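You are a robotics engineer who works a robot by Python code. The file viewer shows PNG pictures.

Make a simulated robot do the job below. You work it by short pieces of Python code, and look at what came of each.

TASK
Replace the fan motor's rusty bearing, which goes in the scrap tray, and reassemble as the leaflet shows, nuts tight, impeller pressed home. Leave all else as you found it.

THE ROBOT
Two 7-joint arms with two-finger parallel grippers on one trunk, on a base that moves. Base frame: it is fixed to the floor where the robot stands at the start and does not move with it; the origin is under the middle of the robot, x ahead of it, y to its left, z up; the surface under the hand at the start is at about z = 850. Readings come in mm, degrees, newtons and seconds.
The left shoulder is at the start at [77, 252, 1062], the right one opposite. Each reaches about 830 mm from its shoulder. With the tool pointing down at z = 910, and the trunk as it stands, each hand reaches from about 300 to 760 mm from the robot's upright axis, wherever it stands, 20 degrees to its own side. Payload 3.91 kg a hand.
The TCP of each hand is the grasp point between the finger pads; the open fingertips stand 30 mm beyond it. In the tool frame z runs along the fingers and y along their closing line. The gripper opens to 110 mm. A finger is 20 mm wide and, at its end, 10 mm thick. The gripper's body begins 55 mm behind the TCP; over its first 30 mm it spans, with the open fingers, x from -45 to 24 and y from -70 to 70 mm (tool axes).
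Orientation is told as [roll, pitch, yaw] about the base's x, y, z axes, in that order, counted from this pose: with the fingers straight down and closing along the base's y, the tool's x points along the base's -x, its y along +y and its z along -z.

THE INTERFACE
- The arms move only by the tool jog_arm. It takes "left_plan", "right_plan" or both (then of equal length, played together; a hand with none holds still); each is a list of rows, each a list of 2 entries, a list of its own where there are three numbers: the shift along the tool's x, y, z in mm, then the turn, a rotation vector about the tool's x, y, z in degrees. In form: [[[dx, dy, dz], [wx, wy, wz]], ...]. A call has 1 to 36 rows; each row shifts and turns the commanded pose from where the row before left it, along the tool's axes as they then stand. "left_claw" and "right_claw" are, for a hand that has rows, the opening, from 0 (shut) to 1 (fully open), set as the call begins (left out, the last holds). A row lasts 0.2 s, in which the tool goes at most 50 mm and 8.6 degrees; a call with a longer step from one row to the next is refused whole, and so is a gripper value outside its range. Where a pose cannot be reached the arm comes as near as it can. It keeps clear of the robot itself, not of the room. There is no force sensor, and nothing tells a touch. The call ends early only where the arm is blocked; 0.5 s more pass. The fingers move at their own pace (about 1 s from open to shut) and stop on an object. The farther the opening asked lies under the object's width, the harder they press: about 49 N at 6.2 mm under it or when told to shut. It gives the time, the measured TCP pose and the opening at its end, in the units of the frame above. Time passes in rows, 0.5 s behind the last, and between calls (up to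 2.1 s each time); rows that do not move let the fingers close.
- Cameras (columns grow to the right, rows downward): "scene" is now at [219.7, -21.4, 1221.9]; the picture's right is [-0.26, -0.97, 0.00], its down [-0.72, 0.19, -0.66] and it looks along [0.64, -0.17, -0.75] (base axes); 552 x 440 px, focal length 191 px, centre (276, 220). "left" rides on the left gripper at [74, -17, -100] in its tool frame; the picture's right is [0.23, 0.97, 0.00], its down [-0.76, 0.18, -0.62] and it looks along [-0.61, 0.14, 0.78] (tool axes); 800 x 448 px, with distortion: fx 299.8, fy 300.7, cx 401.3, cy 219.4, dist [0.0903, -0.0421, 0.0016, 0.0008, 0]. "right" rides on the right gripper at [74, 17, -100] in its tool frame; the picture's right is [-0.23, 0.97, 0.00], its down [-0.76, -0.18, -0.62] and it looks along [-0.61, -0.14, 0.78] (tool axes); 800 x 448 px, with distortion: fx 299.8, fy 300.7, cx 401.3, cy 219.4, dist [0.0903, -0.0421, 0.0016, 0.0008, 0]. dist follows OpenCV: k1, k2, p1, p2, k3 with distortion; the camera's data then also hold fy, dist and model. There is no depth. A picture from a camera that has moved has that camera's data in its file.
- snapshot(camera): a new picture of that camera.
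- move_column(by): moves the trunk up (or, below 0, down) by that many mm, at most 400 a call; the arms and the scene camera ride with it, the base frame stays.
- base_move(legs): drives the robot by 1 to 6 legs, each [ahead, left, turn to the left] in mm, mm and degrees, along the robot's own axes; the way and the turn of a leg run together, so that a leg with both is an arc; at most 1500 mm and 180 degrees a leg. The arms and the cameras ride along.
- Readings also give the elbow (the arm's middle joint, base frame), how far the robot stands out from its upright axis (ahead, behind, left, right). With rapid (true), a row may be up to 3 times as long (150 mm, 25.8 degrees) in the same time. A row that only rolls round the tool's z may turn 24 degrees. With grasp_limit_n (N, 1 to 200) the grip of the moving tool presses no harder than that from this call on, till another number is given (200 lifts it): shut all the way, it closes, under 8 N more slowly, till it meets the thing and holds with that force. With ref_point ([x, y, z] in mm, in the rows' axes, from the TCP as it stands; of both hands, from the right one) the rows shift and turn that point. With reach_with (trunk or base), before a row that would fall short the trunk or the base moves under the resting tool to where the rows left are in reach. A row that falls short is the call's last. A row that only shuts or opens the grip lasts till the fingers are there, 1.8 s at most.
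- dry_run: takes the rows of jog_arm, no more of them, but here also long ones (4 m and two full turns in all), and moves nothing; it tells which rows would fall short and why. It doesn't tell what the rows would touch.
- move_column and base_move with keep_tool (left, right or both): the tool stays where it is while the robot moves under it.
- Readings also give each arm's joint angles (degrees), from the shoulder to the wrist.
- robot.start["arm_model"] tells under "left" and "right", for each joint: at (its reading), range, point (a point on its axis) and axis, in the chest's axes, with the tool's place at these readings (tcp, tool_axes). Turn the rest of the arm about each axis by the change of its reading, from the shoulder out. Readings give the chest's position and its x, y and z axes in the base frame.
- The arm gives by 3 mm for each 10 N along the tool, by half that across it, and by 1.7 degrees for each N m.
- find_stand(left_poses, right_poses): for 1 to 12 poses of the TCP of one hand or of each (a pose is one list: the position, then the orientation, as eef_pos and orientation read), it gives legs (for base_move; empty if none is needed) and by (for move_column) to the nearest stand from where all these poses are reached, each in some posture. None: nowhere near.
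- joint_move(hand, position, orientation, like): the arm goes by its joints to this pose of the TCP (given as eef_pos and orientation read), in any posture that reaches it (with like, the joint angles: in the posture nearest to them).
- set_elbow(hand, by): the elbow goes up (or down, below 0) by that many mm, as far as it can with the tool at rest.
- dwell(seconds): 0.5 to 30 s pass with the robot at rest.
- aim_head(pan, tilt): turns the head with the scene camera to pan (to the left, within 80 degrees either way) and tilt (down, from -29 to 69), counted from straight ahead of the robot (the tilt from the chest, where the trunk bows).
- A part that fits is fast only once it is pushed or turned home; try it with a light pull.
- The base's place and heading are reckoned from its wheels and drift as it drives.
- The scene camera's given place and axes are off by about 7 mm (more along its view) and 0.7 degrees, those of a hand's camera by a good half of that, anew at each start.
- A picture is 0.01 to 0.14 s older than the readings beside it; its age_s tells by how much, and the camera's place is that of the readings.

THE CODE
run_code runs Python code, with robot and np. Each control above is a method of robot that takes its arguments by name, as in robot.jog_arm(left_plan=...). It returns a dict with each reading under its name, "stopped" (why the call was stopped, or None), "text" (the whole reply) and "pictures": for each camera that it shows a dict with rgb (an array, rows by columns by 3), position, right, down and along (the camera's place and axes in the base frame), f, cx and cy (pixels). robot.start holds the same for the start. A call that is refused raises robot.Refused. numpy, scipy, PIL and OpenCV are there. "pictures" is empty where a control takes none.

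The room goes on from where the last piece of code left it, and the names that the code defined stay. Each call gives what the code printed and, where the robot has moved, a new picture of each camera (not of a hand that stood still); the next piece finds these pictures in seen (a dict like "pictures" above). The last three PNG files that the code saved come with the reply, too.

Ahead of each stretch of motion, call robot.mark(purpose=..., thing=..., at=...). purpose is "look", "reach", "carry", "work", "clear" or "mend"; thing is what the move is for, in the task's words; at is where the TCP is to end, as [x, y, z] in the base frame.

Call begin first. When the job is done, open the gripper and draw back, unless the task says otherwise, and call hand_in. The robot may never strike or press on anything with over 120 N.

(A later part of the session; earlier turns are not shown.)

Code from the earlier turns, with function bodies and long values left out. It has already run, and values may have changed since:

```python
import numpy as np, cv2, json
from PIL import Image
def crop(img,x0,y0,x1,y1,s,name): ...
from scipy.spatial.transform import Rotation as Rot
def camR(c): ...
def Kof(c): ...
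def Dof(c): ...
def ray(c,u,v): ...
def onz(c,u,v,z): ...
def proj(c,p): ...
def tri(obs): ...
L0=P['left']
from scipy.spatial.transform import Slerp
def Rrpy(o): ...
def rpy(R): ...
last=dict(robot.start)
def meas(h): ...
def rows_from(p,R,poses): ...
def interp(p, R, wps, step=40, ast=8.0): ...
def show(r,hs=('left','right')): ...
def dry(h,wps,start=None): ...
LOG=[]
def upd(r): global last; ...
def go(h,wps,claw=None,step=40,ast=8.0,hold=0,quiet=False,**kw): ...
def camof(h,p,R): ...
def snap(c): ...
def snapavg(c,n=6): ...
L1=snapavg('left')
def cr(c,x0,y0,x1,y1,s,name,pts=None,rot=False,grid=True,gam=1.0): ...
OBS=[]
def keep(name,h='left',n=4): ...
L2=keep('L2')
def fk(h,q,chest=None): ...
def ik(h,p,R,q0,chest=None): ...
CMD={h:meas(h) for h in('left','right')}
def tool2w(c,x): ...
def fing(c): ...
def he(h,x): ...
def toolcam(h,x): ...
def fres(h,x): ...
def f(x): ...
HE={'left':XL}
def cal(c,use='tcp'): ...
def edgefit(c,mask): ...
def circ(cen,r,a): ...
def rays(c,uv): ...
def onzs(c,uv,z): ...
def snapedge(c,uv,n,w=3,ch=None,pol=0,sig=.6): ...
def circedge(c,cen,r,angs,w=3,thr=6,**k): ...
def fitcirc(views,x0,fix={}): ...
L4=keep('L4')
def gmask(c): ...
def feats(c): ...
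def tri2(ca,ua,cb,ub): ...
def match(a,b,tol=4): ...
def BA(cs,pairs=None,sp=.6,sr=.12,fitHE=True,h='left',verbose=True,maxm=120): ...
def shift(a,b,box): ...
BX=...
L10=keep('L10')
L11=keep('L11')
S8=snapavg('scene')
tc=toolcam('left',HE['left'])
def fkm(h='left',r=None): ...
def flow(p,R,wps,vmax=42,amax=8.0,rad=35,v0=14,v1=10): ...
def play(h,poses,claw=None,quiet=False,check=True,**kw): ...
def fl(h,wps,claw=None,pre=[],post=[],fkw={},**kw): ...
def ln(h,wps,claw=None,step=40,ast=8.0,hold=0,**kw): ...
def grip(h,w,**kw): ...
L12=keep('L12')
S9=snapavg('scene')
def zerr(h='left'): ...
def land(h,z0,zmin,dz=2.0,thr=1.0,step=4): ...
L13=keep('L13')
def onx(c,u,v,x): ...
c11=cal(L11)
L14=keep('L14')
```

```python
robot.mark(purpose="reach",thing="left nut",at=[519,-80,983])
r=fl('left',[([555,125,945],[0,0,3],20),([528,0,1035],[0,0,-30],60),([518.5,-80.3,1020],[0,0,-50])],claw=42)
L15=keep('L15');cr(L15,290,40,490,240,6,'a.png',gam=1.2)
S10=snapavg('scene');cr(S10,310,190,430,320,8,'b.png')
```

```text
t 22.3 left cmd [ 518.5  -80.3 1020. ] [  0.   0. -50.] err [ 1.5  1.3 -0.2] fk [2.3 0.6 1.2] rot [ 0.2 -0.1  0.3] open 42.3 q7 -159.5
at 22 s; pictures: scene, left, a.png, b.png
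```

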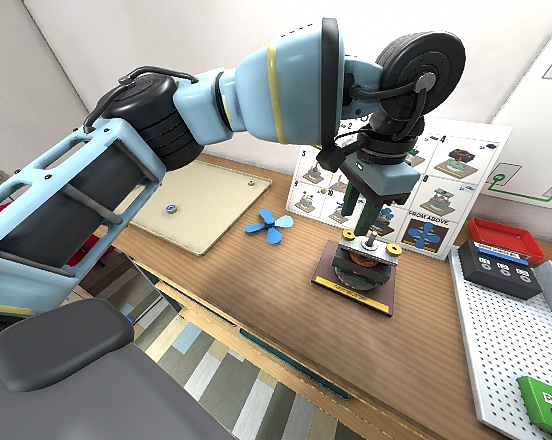

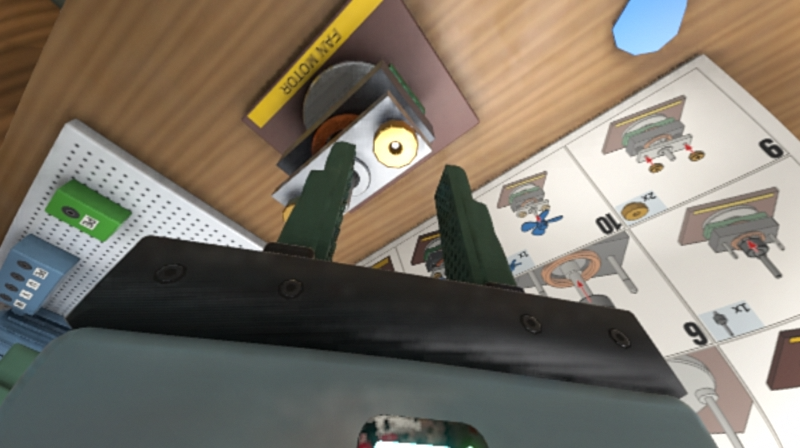

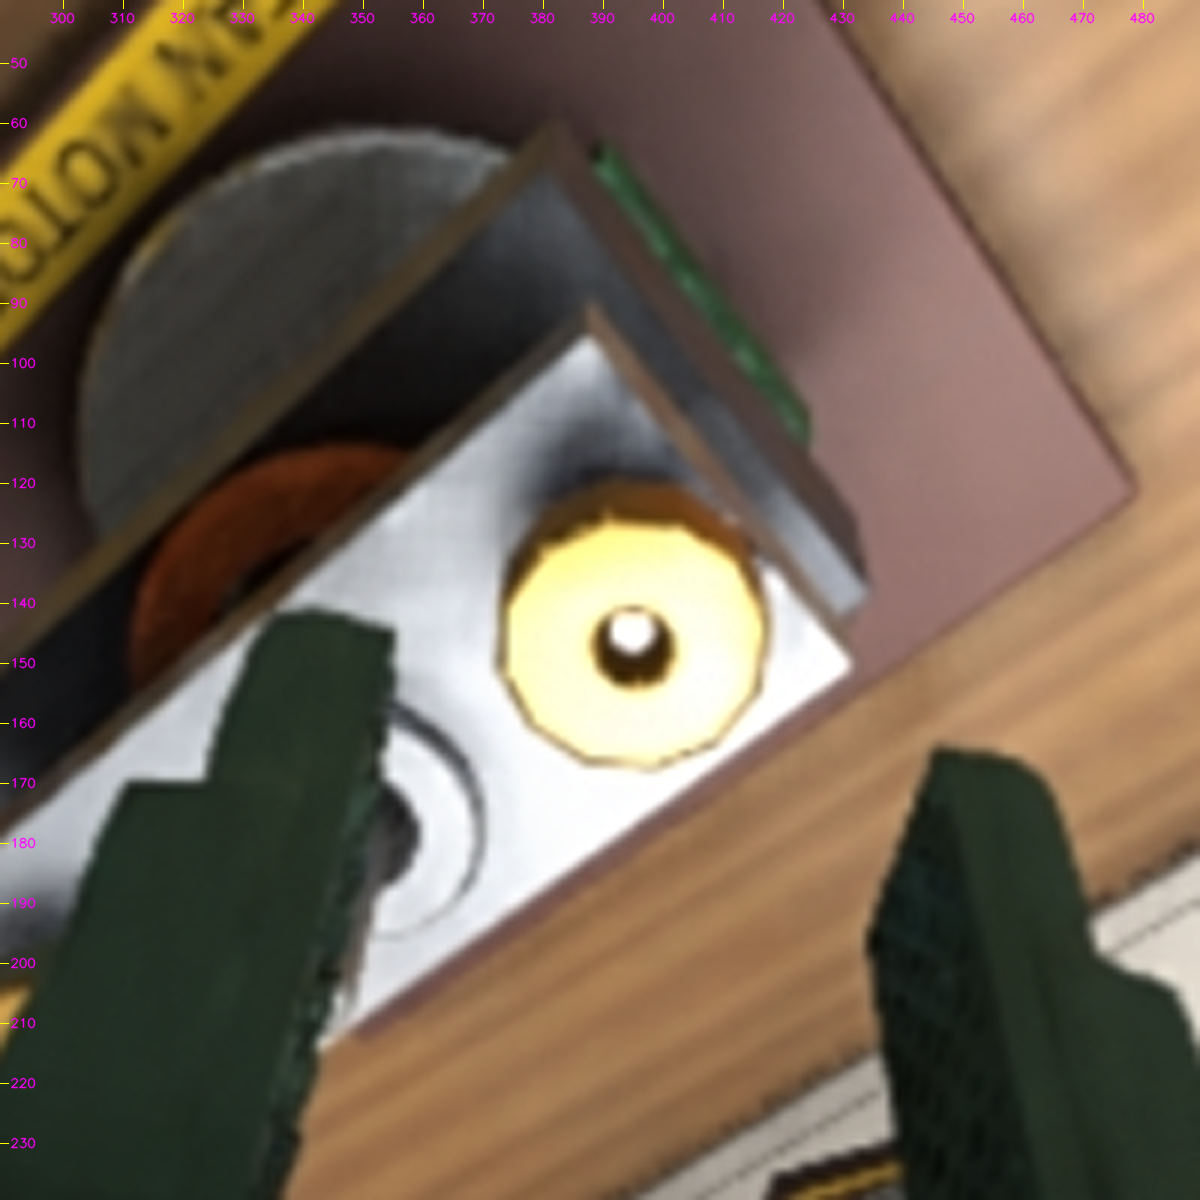

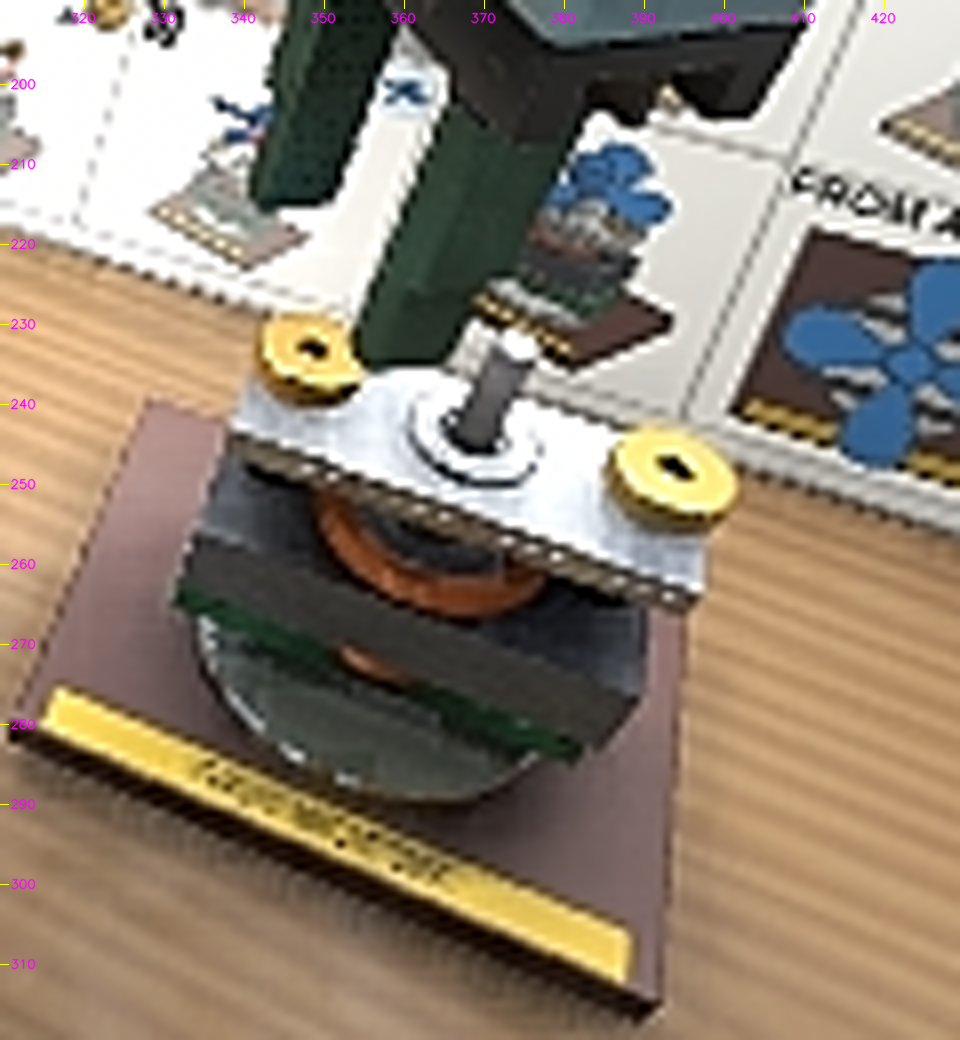

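```python
OFF=np.array([1.3,1.2,0.9])
for c in OBS:
    if 'meas' not in c:
        c['meas']=c['tcp']
        if c['name'] in('L0','L1','L2','L3','L5','L6','L13'): c['tcp']=(c['meas'][0]-OFF,c['meas'][1])
        else: c['tcp']=c['cmd']
def keep(name,h='left',n=3):
    c=snapavg(h,n); c['meas']=meas(h); c['tcp']=c['cmd']=CMD[h]; c['open']=last[h+'_opening']; c['hand']=h; c['name']=name; OBS.append(c); return c
for c in OBS: c.setdefault('meas',c['tcp'])
names=[L0,L1,L2,L4,L10,L11,L14,L15]
C,x=BA(names,sp=.5,sr=.1)
HE['left']=x[:9];CC={c['name']:c for c in C}
cr(L11,420,20,490,120,10,'a.png',gam=1.5)
cr(L15,360,50,490,180,9,'b.png',gam=1.0)
print('brFL',tri([(CC['L15'],388,95.3),(CC['L11'],454.7,37.3),(CC['L10'],*[0,0])][:2]))
print('nut',tri([(CC['L15'],395.3,147.5),(CC['L11'],452,85.7)]))
print('plateBL',tri([(CC['L15'],478.5,121),(CC['L0'],316,186.3)]))
```

```text
HE [ 0.    2.86 -0.79 -0.35 -0.15  0.18 -0.4  -0.44  0.51] pairs [(0, 1, 8), (0, 2, 6), (0, 3, 5), (0, 4, 6), (0, 5, 13), (0, 7, 9), (1, 2, 87), (1, 3, 78), (1, 4, 68), (1, 5, 69), (1, 6, 6), (1, 7, 55), (2, 3, 120), (2, 4, 120), (2, 5, 120), (2, 7, 120), (3, 4, 120), (3, 5, 120), (3, 6, 8), (3, 7, 120), (4, 5, 120), (4, 6, 6), (4, 7, 120), (5, 7, 120)]
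  L0 [ 0.17  0.22  0.36  0.15 -0.09 -0.03]
  L1 [-0.58  1.35  0.14  0.07 -0.04 -0.02]
  L2 [-0.39  1.18 -1.38  0.03  0.07  0.01]
  L4 [-0.09 -0.88  0.84 -0.11  0.05  0.05]
  L10 [-0.03 -0.45 -0.05 -0.05  0.08 -0.06]
  L11 [ 0.36  0.13  0.14 -0.1   0.05 -0.04]
  L14 [ 0.13 -0.04  0.08 -0.01 -0.01  0.01]
  L15 [ 0.42 -1.5  -0.14  0.1  -0.08  0.08]
brFL (array([496.21, -70.84, 952.94]), [array([0.1, 0.2]), array([-0.1, -0.2])])
nut (array([517.07, -81.97, 965.83]), [array([-0.1, -0.1]), array([0.1, 0.1])])
plateBL (array([578.72, -41.07, 864.11]), [array([-0.2, -0. ]), array([0.1, 0.1])])
at 22 s; pictures: a.png, b.png
```

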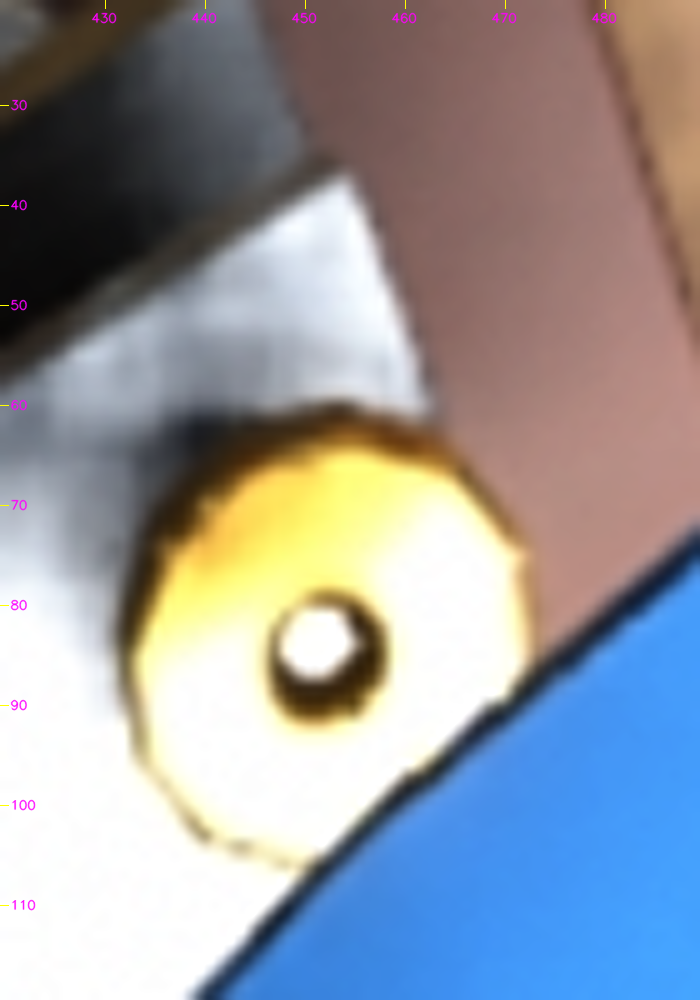

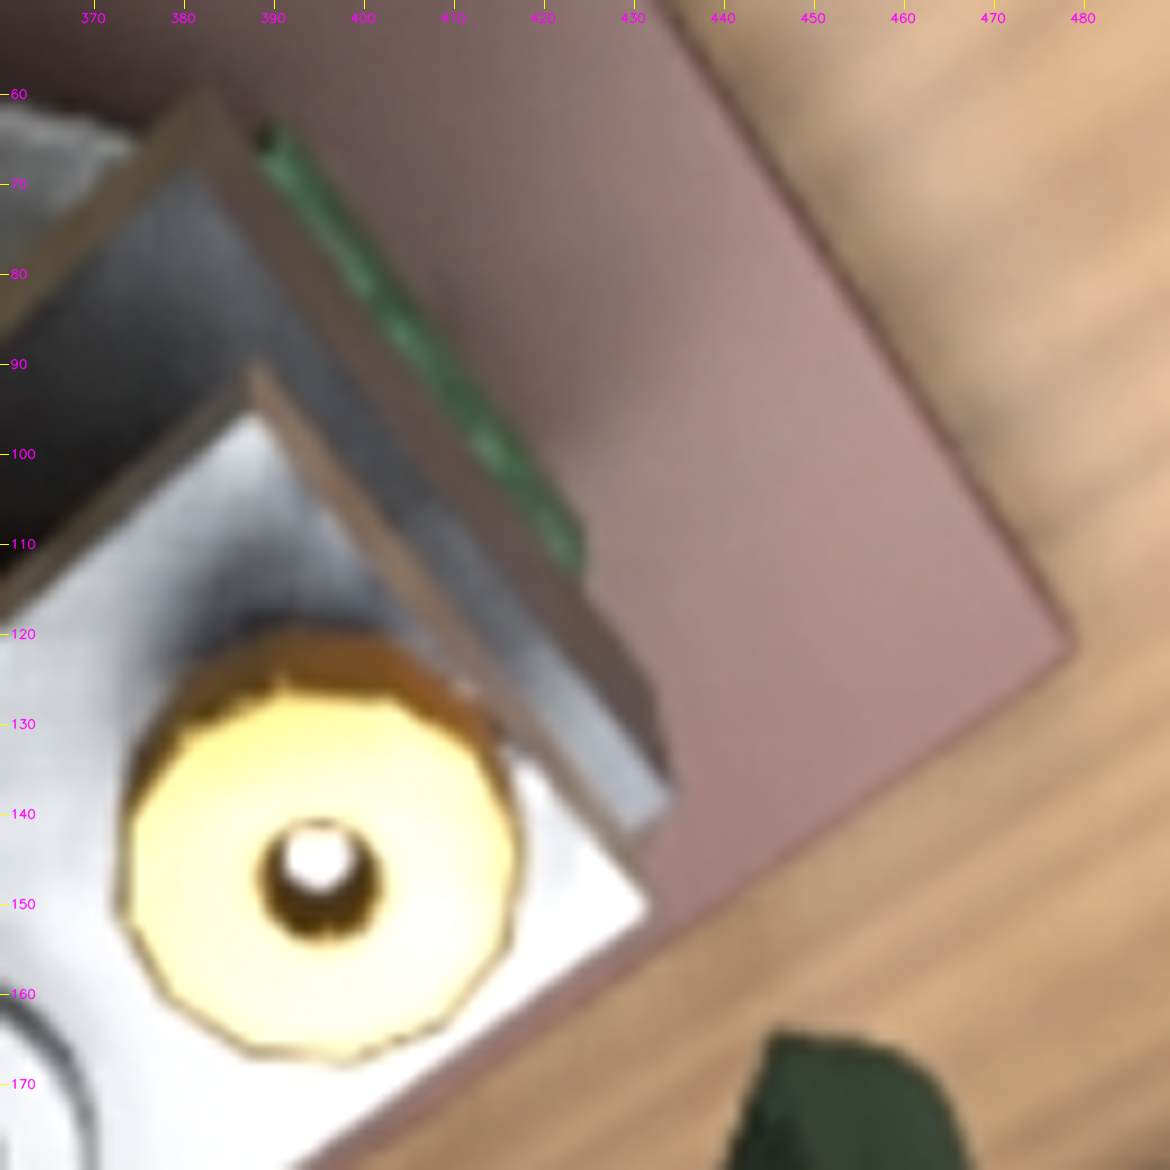

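```python
c15=cal(L15)
V=onzs(c15,[(402.5,127),(417.3,143.5),(416,154.5),(408.5,163.5),(398,167.7),(387,166),(378,160.5),(373,151),(374,139.5),(380.5,131)],965)
cen=onz(c15,395.3,147.5,965);d=V-cen;ang=np.degrees(np.arctan2(d[:,1],d[:,0]));print(cen,np.linalg.norm(d,axis=1),ang%30)
va=np.degrees(np.angle(np.exp(1j*np.radians(ang*12)).mean()))/12;print('vertex phase',va)
yaws=[(va+15+30*k) for k in range(-3,0)];print(yaws)
Y0=min(yaws,key=lambda y:abs(y+46))
r=ln('left',[([517.1,-80.5,996],[0,0,Y0],14),([517.1,-80.5,987],[0,0,Y0],9)],claw=38)
L16=keep('L16');cr(L16,320,100,480,240,8,'a.png',gam=1.0)
```

```text
[516.99 -80.84 965.  ] [12.27 12.4  12.42 12.42 12.69 12.54 12.84 12.74 12.49 12.24] [ 4.01  3.83  2.99  0.19 29.35 29.51  1.42  2.53  1.13  2.64]
vertex phase 1.7656154262428403
[np.float64(-73.23438457375715), np.float64(-43.23438457375716), np.float64(-13.234384573757161)]
t 23.3 left cmd [517.1 -80.5 987. ] [  0.    0.  -43.2] err [0.7 2.5 1.1] fk [1.8 2.3 2.8] rot [ 0.1 -0.1 -0.1] open 38.3 q7 -151.8
at 23 s; pictures: scene, left, a.png
```

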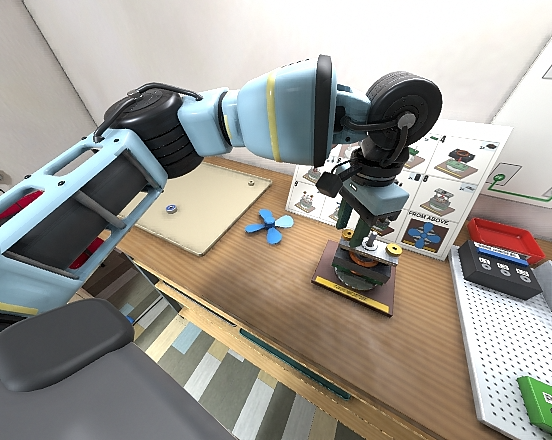

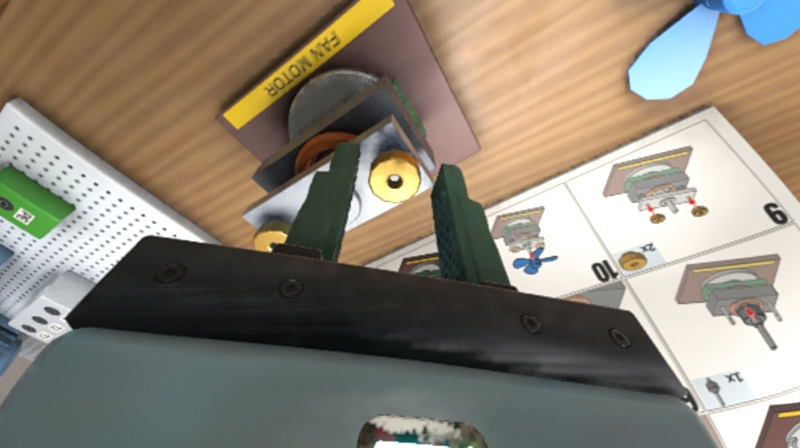

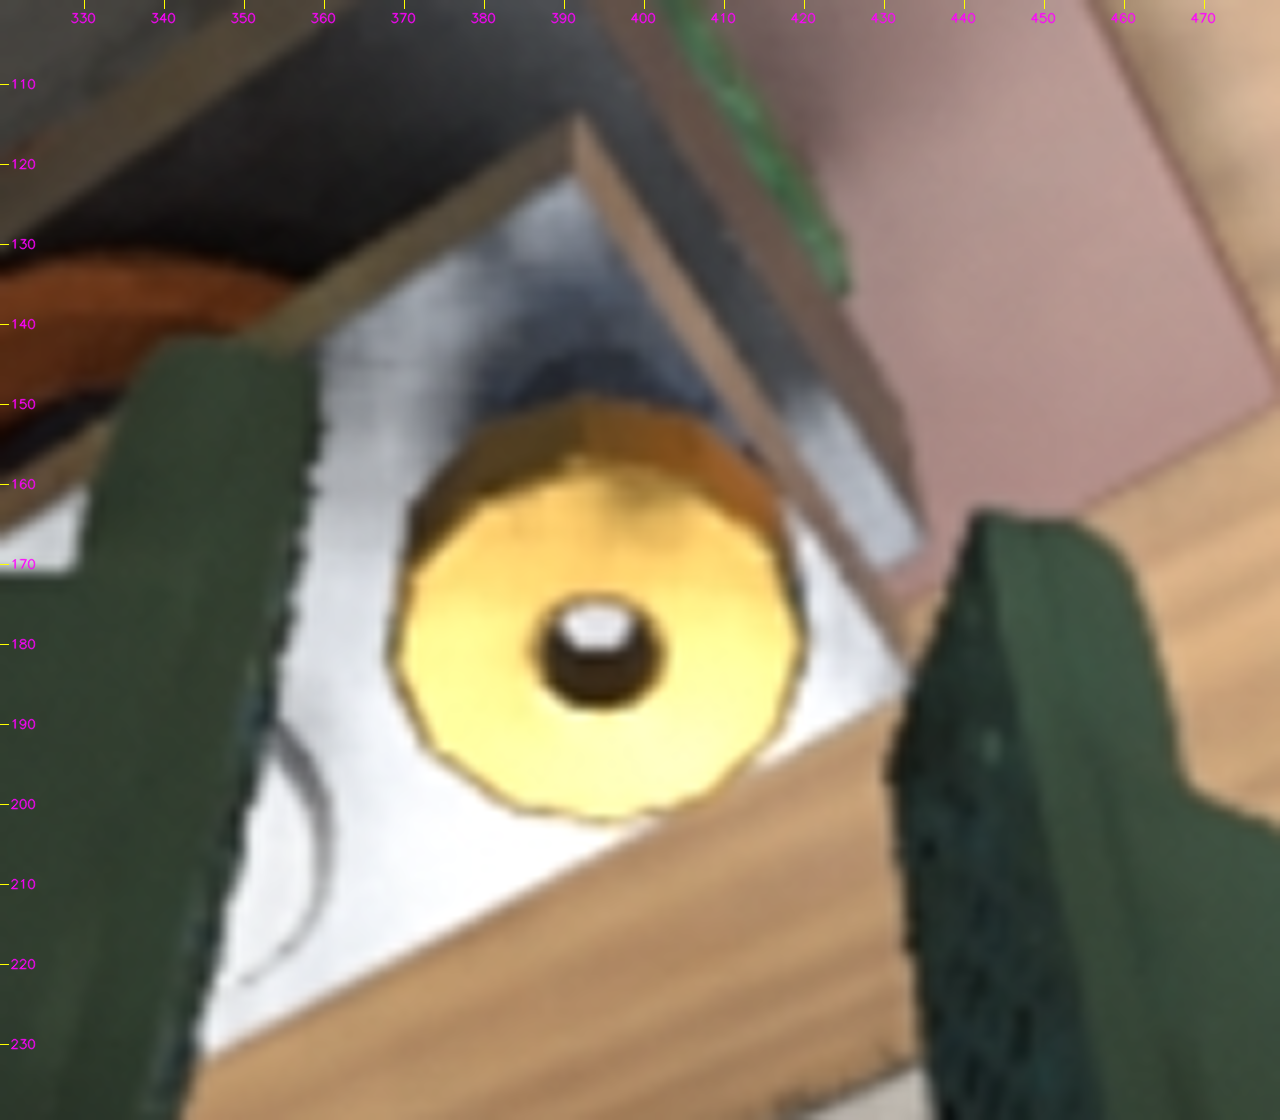

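```python
tc=toolcam('left',HE['left'])
def tcam(c): t=toolcam(c['hand'],HE[c['hand']]);t['rgb']=c['rgb'];return t
for z in(20,22,24,26):
    h=onz(tc,394.6,181,z);V=onzs(tc,[(420.3,179.8),(368.3,181.5),(372.5,192.7),(416.5,192.3),(383,200.7),(407.5,200.3)],z)
    print(z,h,np.linalg.norm((V-h)[:,:2],axis=1).mean().round(2))
c16=cal(L16);print(tri([(c15,395.3,147.5),(c16,394.6,181)]),tri([(c15,388,95.3),(c16,391.3,121.3)]),tri([(c15,431.7,150.3),(c16,433.5,186)]))
print(onz(c15,395.3,147.5,964),onz(c16,394.6,181,964))
```

```text
20 [ 0.52 -1.25 20.  ] 12.42
22 [-0.69 -1.03 22.  ] 12.63
24 [-1.9  -0.81 24.  ] 12.84
26 [-3.11 -0.58 26.  ] 13.04
(array([517.02, -81.34, 964.82]), [array([-0.7,  0.4]), array([ 0.8, -0.4])]) (array([495.81, -70.33, 952.02]), [array([-1. ,  0.8]), array([ 1.3, -0.7])]) (array([536.29, -68.89, 952.67]), [array([-1. ,  0.7]), array([ 1.2, -0.7])])
[517.36 -81.15 964.  ] [517.42 -82.06 964.  ]
at 23 s; pictures: none, as the robot has not moved
```

```python
NL=np.array([517.1,-81.7,986.0])
ln('left',[(NL,[0,0,Y0])],claw=0,hold=2,check=False)
L17=keep('L17');S11=snapavg('scene')
def turn(h,deg,dz=0,rate=24,first=None,claw=None,**kw):
    p,R=CMD[h];steps=[];rem=abs(deg)
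    for s in (first or []):
        if rem>s: steps.append(s);rem-=s
    n=int(np.ceil(rem/rate-1e-6));steps+=[rem/n]*n
    poses=[];a=0
    for s in steps:
        a+=s;poses.append((p+[0,0,dz*a/abs(deg)],R@Rot.from_rotvec([0,0,-np.sign(deg)*a],degrees=True).as_matrix()))
    return play(h,poses,claw,**kw)
robot.mark(purpose="work",thing="left nut",at=NL.tolist())
turn('left',48,rate=16,first=[6,10])
L18=keep('L18');S12=snapavg('scene')
for n in('plateL','plateR','leaf'): print(n,shift(S11,S12,BX[n]))
a=cr(L17,330,110,470,230,5,None);b=cr(L18,330,110,470,230,5,None);Image.fromarray(np.hstack([a,b])).save('a.png')
print([l for l in last['text'].split('\n') if 'allow' in l])
```

```text
t 24.0 left cmd [517.1 -81.7 986. ] [  0.    0.  -43.2] err [1.1 1.5 0.9] fk [1.5 1.9 3. ] rot [ 0.1 -0.1 -0.1] open 24.8 q7 -151.7 
t 25.2 left cmd [517.1 -81.7 986. ] [0.  0.  4.8] err [-0.1  2.2  1.4] fk [0.1 1.7 2.3] rot [ 0.2 -0.1  0.3] open 24.8 q7 -103.9 
plateL (array([-0.12,  0.02]), 0.99)
plateR (array([-0.31, -0.05]), 0.99)
leaf (array([-0.06,  0.17]), 0.96)
["left joints allow a turn about the tool's z of: [70.0, -290.0]"]
at 25 s; pictures: scene, left, a.png
```

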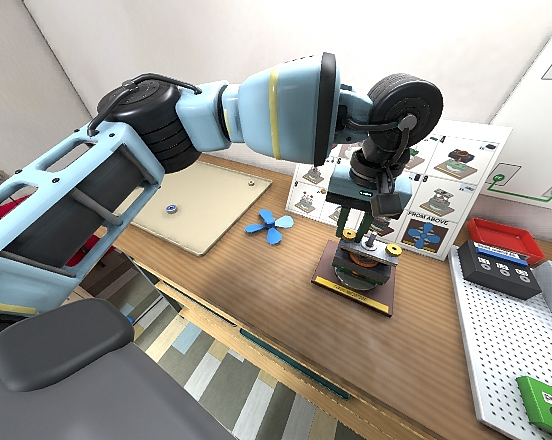

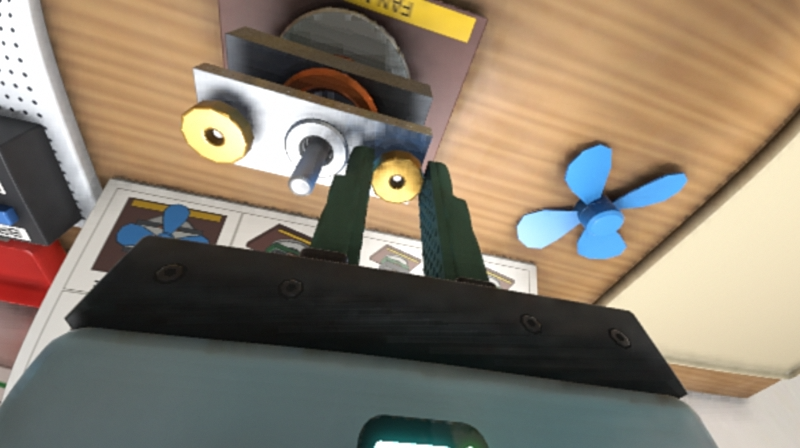

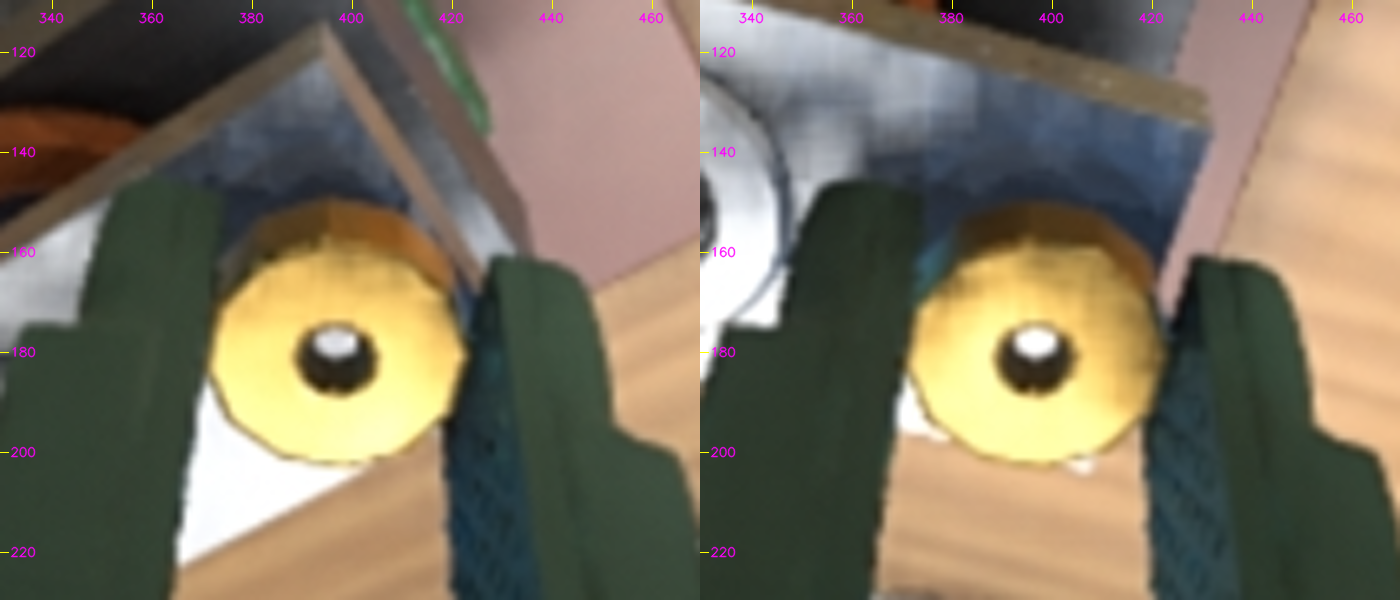

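```python
turn('left',132,dz=0.6,rate=22)
L19=keep('L19')
turn('left',130,dz=0.6,rate=22)
L20=keep('L20');S13=snapavg('scene')
for n in('plateL','plateR','leaf'): print(n,shift(S11,S13,BX[n]))
Image.fromarray(np.hstack([cr(c,365,145,430,210,7,None) for c in(L17,L19,L20)])).save('a.png')
Image.fromarray(L19['rgb']).save('b.png')
```

```text
t 26.8 left cmd [517.1 -81.7 986.6] [  0.    0.  136.8] err [1.6 0.4 0.8] fk [2.4 1.6 2.1] rot [-0.3 -0.   0.3] open 24.8 q7 24.6 
t 28.5 left cmd [517.1 -81.7 987.2] [  0.    0.  -93.2] err [1.6 2.8 1.1] fk [0.8 1.6 1.7] rot [ 0.2 -0.2  0.5] open 24.8 q7 150.4 
plateL (array([ 0.22, -0.36]), 0.98)
plateR (array([ 0.75, -0.19]), 0.99)
leaf (array([-0.01, -0.65]), 0.9)
at 28 s; pictures: scene, left, a.png, b.png
```

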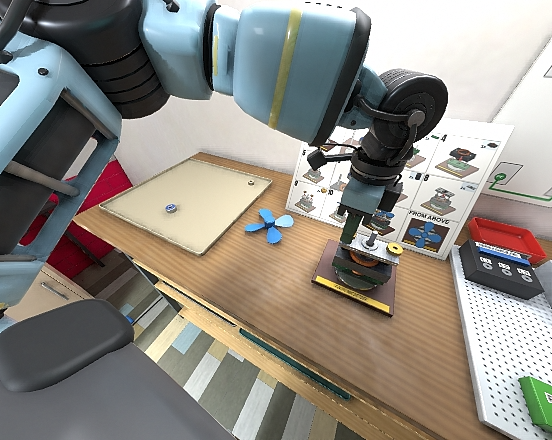

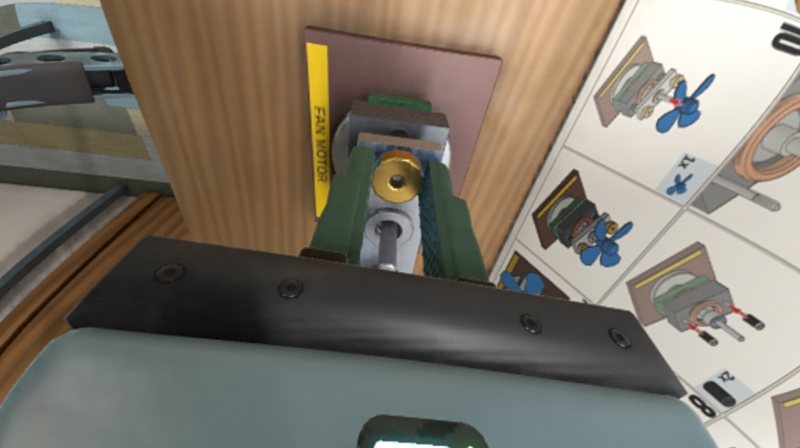

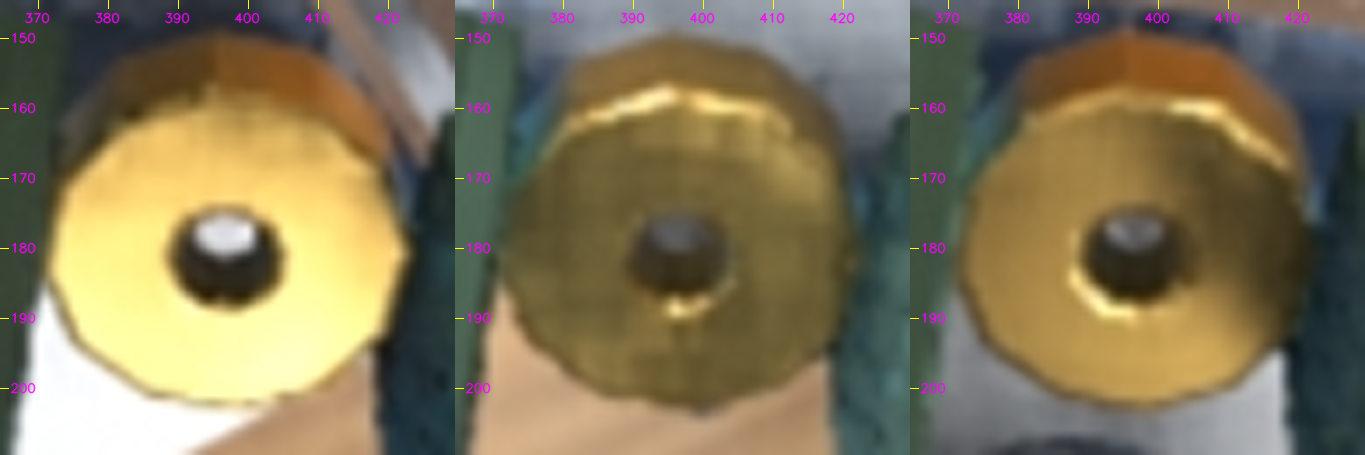

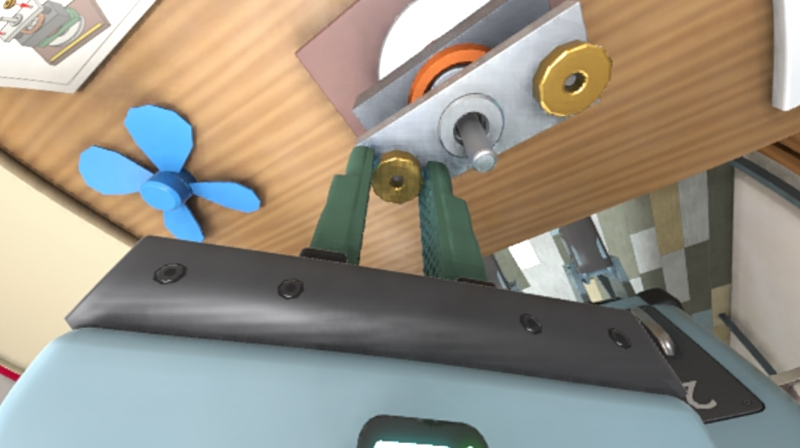

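```python
print(last['left_elbow'],last['left_joint angles'],last['chest position'])
def up(h,dz,step=3,**k):
    p,R=CMD[h];return ln(h,[(p+[0,0,dz],rpy(R))],step=step,check=False,**k)
up('left',3)
L21=keep('L21');S14=snapavg('scene')
print('bracket',shift(L20,L21,(345,95,455,146)),'plate',shift(L20,L21,(295,20,345,90)),'nut',shift(L20,L21,(380,160,415,200)),'leaf',shift(L20,L21,(590,30,720,200)))
for n in('plateL','plateR','leaf'): print(n,shift(S13,S14,BX[n]))
Image.fromarray(np.hstack([cr(c,345,100,455,210,6,None) for c in(L20,L21)])).save('a.png')
```

```text
[354.7, 176.8, 1233.7] [156.1, 13.9, -116.0, 88.8, -56.2, 76.6, 150.4] [60.1, -128.4, 1072.3]
t 28.8 left cmd [517.1 -81.7 990.2] [  0.    0.  -93.2] err [ 1.6  2.7 -1.9] fk [ 0.6  1.5 -0.9] rot [ 0.2 -0.2  0.5] open 24.8 q7 150.4 
bracket (array([-0.02,  0.04]), 1.0) plate (array([ 0.08, -0.03]), 1.0) nut (array([-0.01,  0.01]), 1.0) leaf (array([-0.1,  0.3]), 1.0)
plateL (array([-0.09,  0.01]), 1.0)
plateR (array([-0.01,  0.05]), 1.0)
leaf (array([-0.05, -0.  ]), 1.0)
at 29 s; pictures: scene, a.png
```

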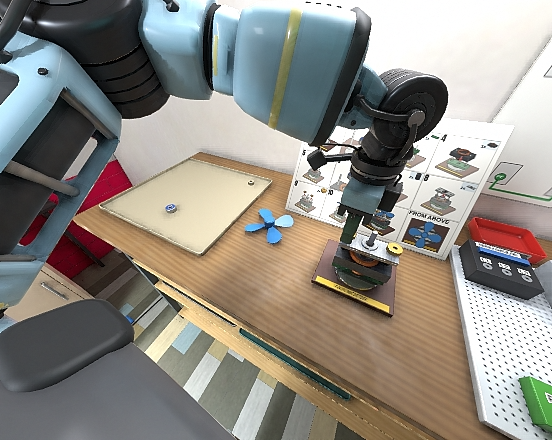

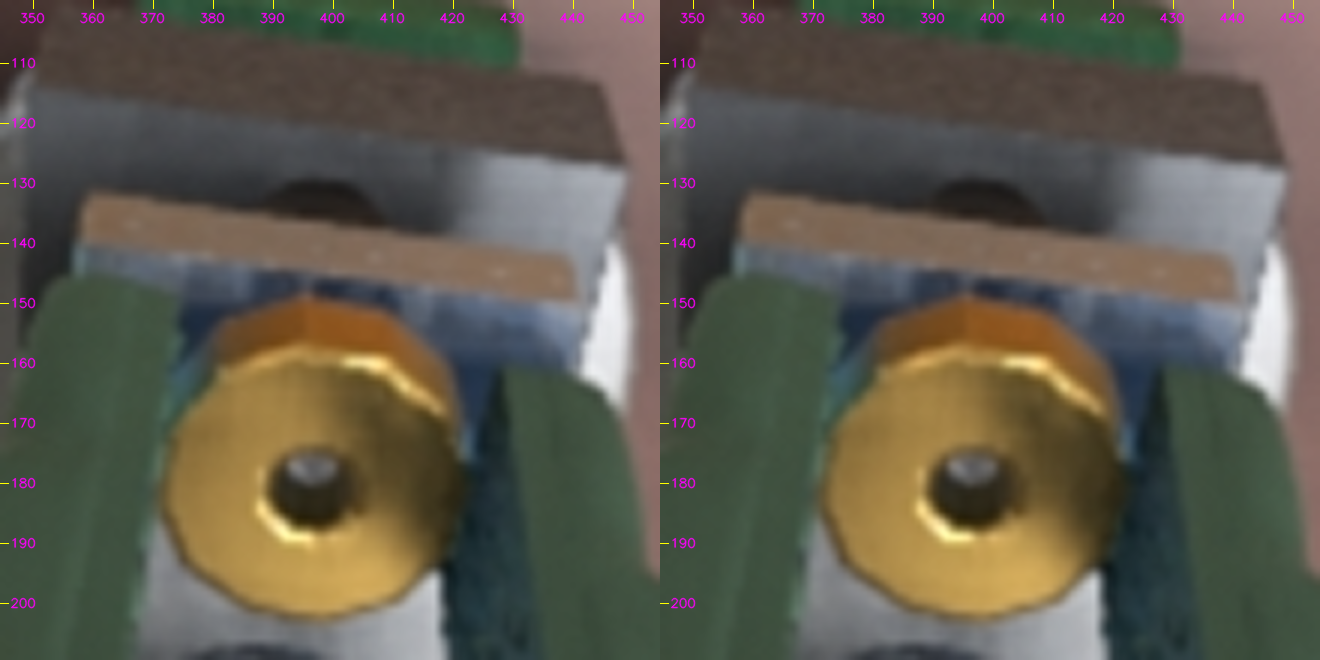

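```python
up('left',-3,claw=36,hold=1)
turn('left',-300)
L22=keep('L22')
grip('left',0)
L23=keep('L23')
turn('left',160,dz=1.8,rate=23,first=[10])
L24=keep('L24')
turn('left',150,dz=0.7,rate=22)
L25=keep('L25')
Image.fromarray(np.hstack([cr(c,365,145,430,210,5,None) for c in(L22,L23,L24,L25)])).save('a.png')
Image.fromarray(np.hstack([cr(c,345,100,455,210,6,None) for c in(L20,L25)])).save('b.png')
```

```text
t 29.5 left cmd [517.1 -81.7 987.2] [  0.    0.  -93.2] err [1.1 1.2 0.9] fk [0.5 0.2 0.9] rot [-0.1  0.2  0. ] open 35.5 q7 149.9 
t 32.6 left cmd [517.1 -81.7 987.2] [  0.    0.  -33.2] err [1.  1.6 1.3] fk [1.3 1.3 0.7] rot [-0.3 -0.1 -0.1] open 35.5 q7 -141.5 
t 33.4 left cmd [517.1 -81.7 987.2] [  0.    0.  -33.2] err [0.9 2.8 0.8] fk [1.9 2.4 0.9] rot [-0.2 -0.2 -0.1] open 23.9 q7 -141.4 
t 36.0 left cmd [517.1 -81.7 989. ] [  0.    0.  126.8] err [ 0.9  2.6 -0.5] fk [1.6 0.8 0.4] rot [-0.1 -0.1  0. ] open 22.8 q7 16.2 
t 37.8 left cmd [517.1 -81.7 989.7] [  0.    0.  -83.2] err [ 1.7  1.6 -0.4] fk [ 0.6  1.1 -0.1] rot [-0.2  0.1  0.3] open 22.8 q7 159.2
at 38 s; pictures: scene, left, a.png, b.png
```

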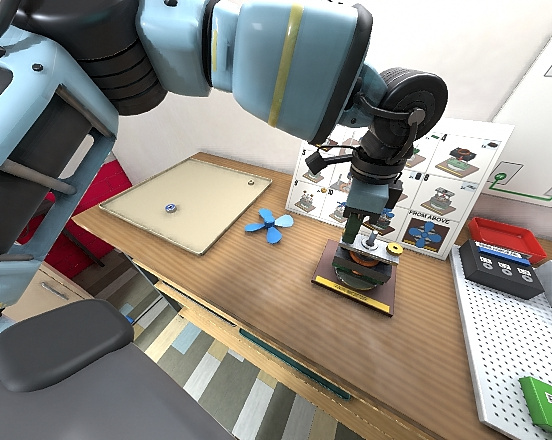

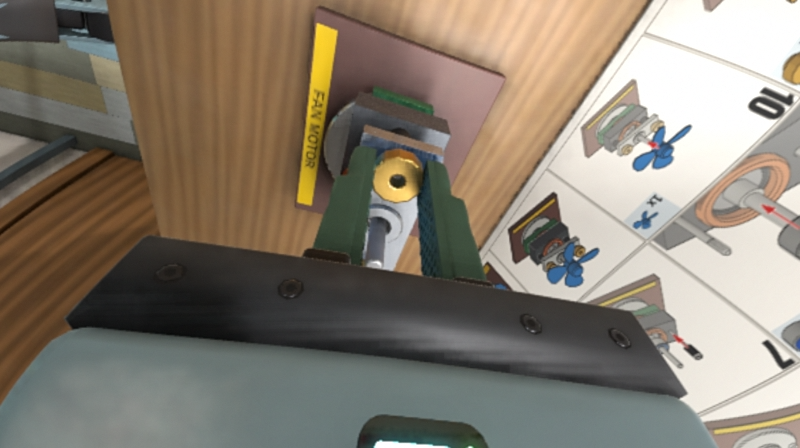

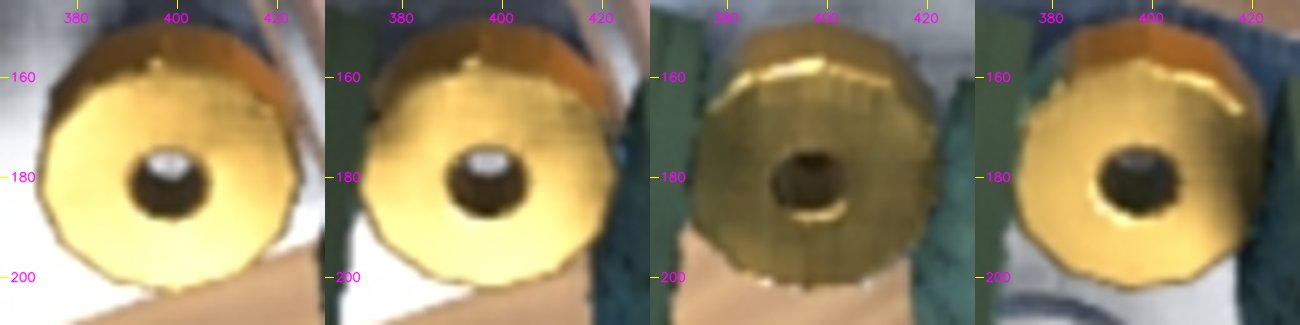

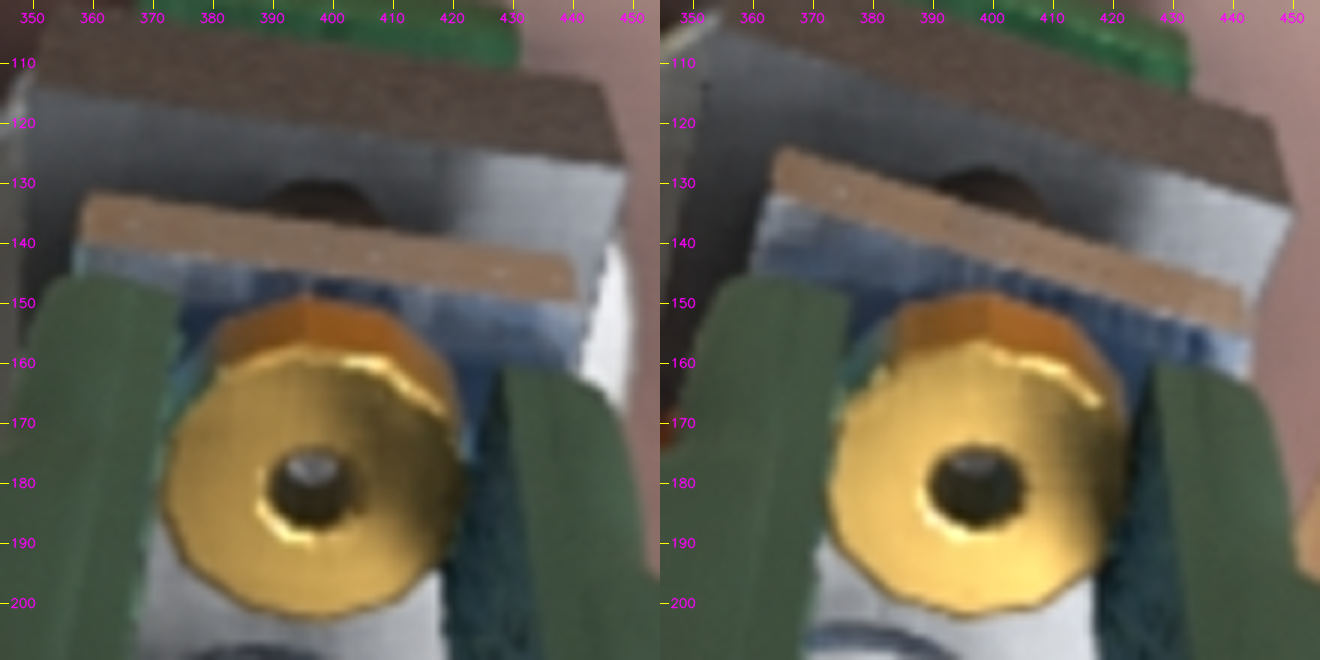

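```python
up('left',2.5)
L26=keep('L26')
print('bracket',shift(L25,L26,(345,95,455,146)),'nut',shift(L25,L26,(380,160,415,200)))
```

```text
t 38.2 left cmd [517.1 -81.7 992.2] [  0.    0.  -83.2] err [ 1.7  1.6 -2.9] fk [ 0.5  1.2 -3. ] rot [-0.2  0.1 -0.1] open 22.8 q7 159.1 
bracket (array([0.03, 0.03]), 1.0) nut (array([-0.03, -0.  ]), 1.0)
at 38 s; pictures: scene
```

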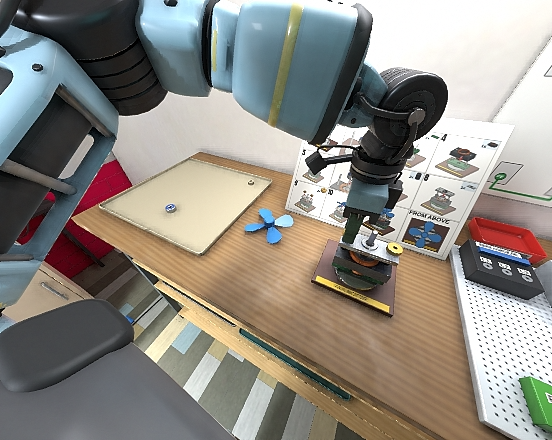

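```python
up('left',-4.2,step=5,claw=36,hold=1)
turn('left',-330)
grip('left',0)
L27=keep('L27')
turn('left',165,dz=3.7,rate=23,first=[10])
L28=keep('L28')
Image.fromarray(np.hstack([cr(c,365,145,430,210,7,None) for c in(L27,L28)])).save('a.png')
```

```text
t 39.7 left cmd [517.1 -81.7 988. ] [  0.    0.  -83.2] err [0.6 1.2 1.1] fk [0.2 0.6 0.8] rot [-0.2  0.1 -0.1] open 35.9 q7 159.2 
t 43.0 left cmd [517.1 -81.7 988. ] [  0.    0.  -53.2] err [0.1 1.5 1.1] fk [0.6 2.6 1.1] rot [-0.2 -0.3  0.1] open 35.9 q7 -161.1 
t 43.5 left cmd [517.1 -81.7 988. ] [  0.    0.  -53.2] err [ 0.5  1.8 -0.4] fk [1.2 2.8 1. ] rot [-0.1 -0.3  0.1] open 24.5 q7 -161.1 
t 45.8 left cmd [517.1 -81.7 991.7] [  0.    0.  111.8] err [ 0.8  1.7 -3.6] fk [ 0.9  2.4 -3. ] rot [0.1 0.  0.4] open 24.5 q7 2.0
at 46 s; pictures: scene, left, a.png
```

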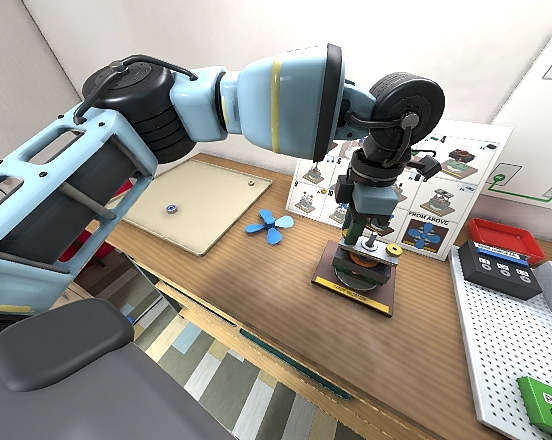

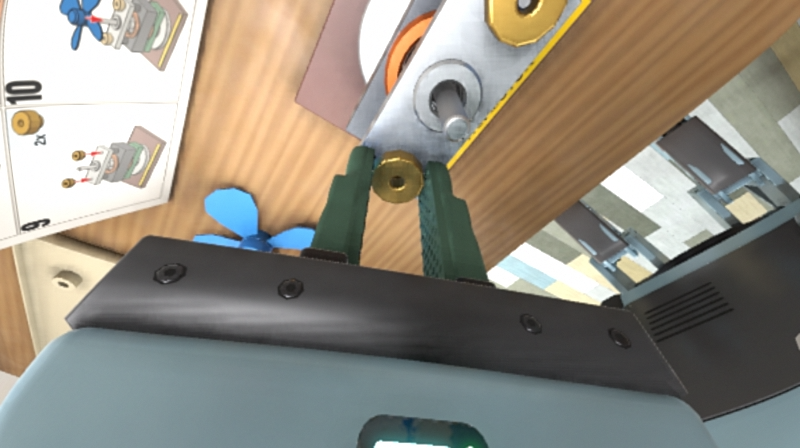

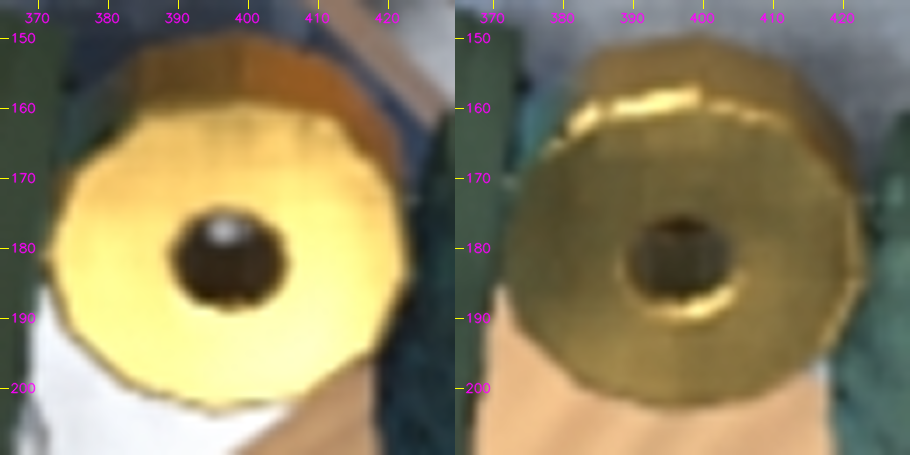

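```python
Image.fromarray(np.vstack([np.hstack([cr(c,350,100,450,210,7,None) for c in(L17,L23)]),np.hstack([cr(c,350,100,450,210,7,None) for c in(L27,L22)])])).save('a.png')
S15=snapavg('scene');Image.fromarray(np.hstack([cr(c,325,205,405,285,8,None) for c in(S11,S15)])).save('b.png')
```

```text
at 46 s; pictures: a.png, b.png
```

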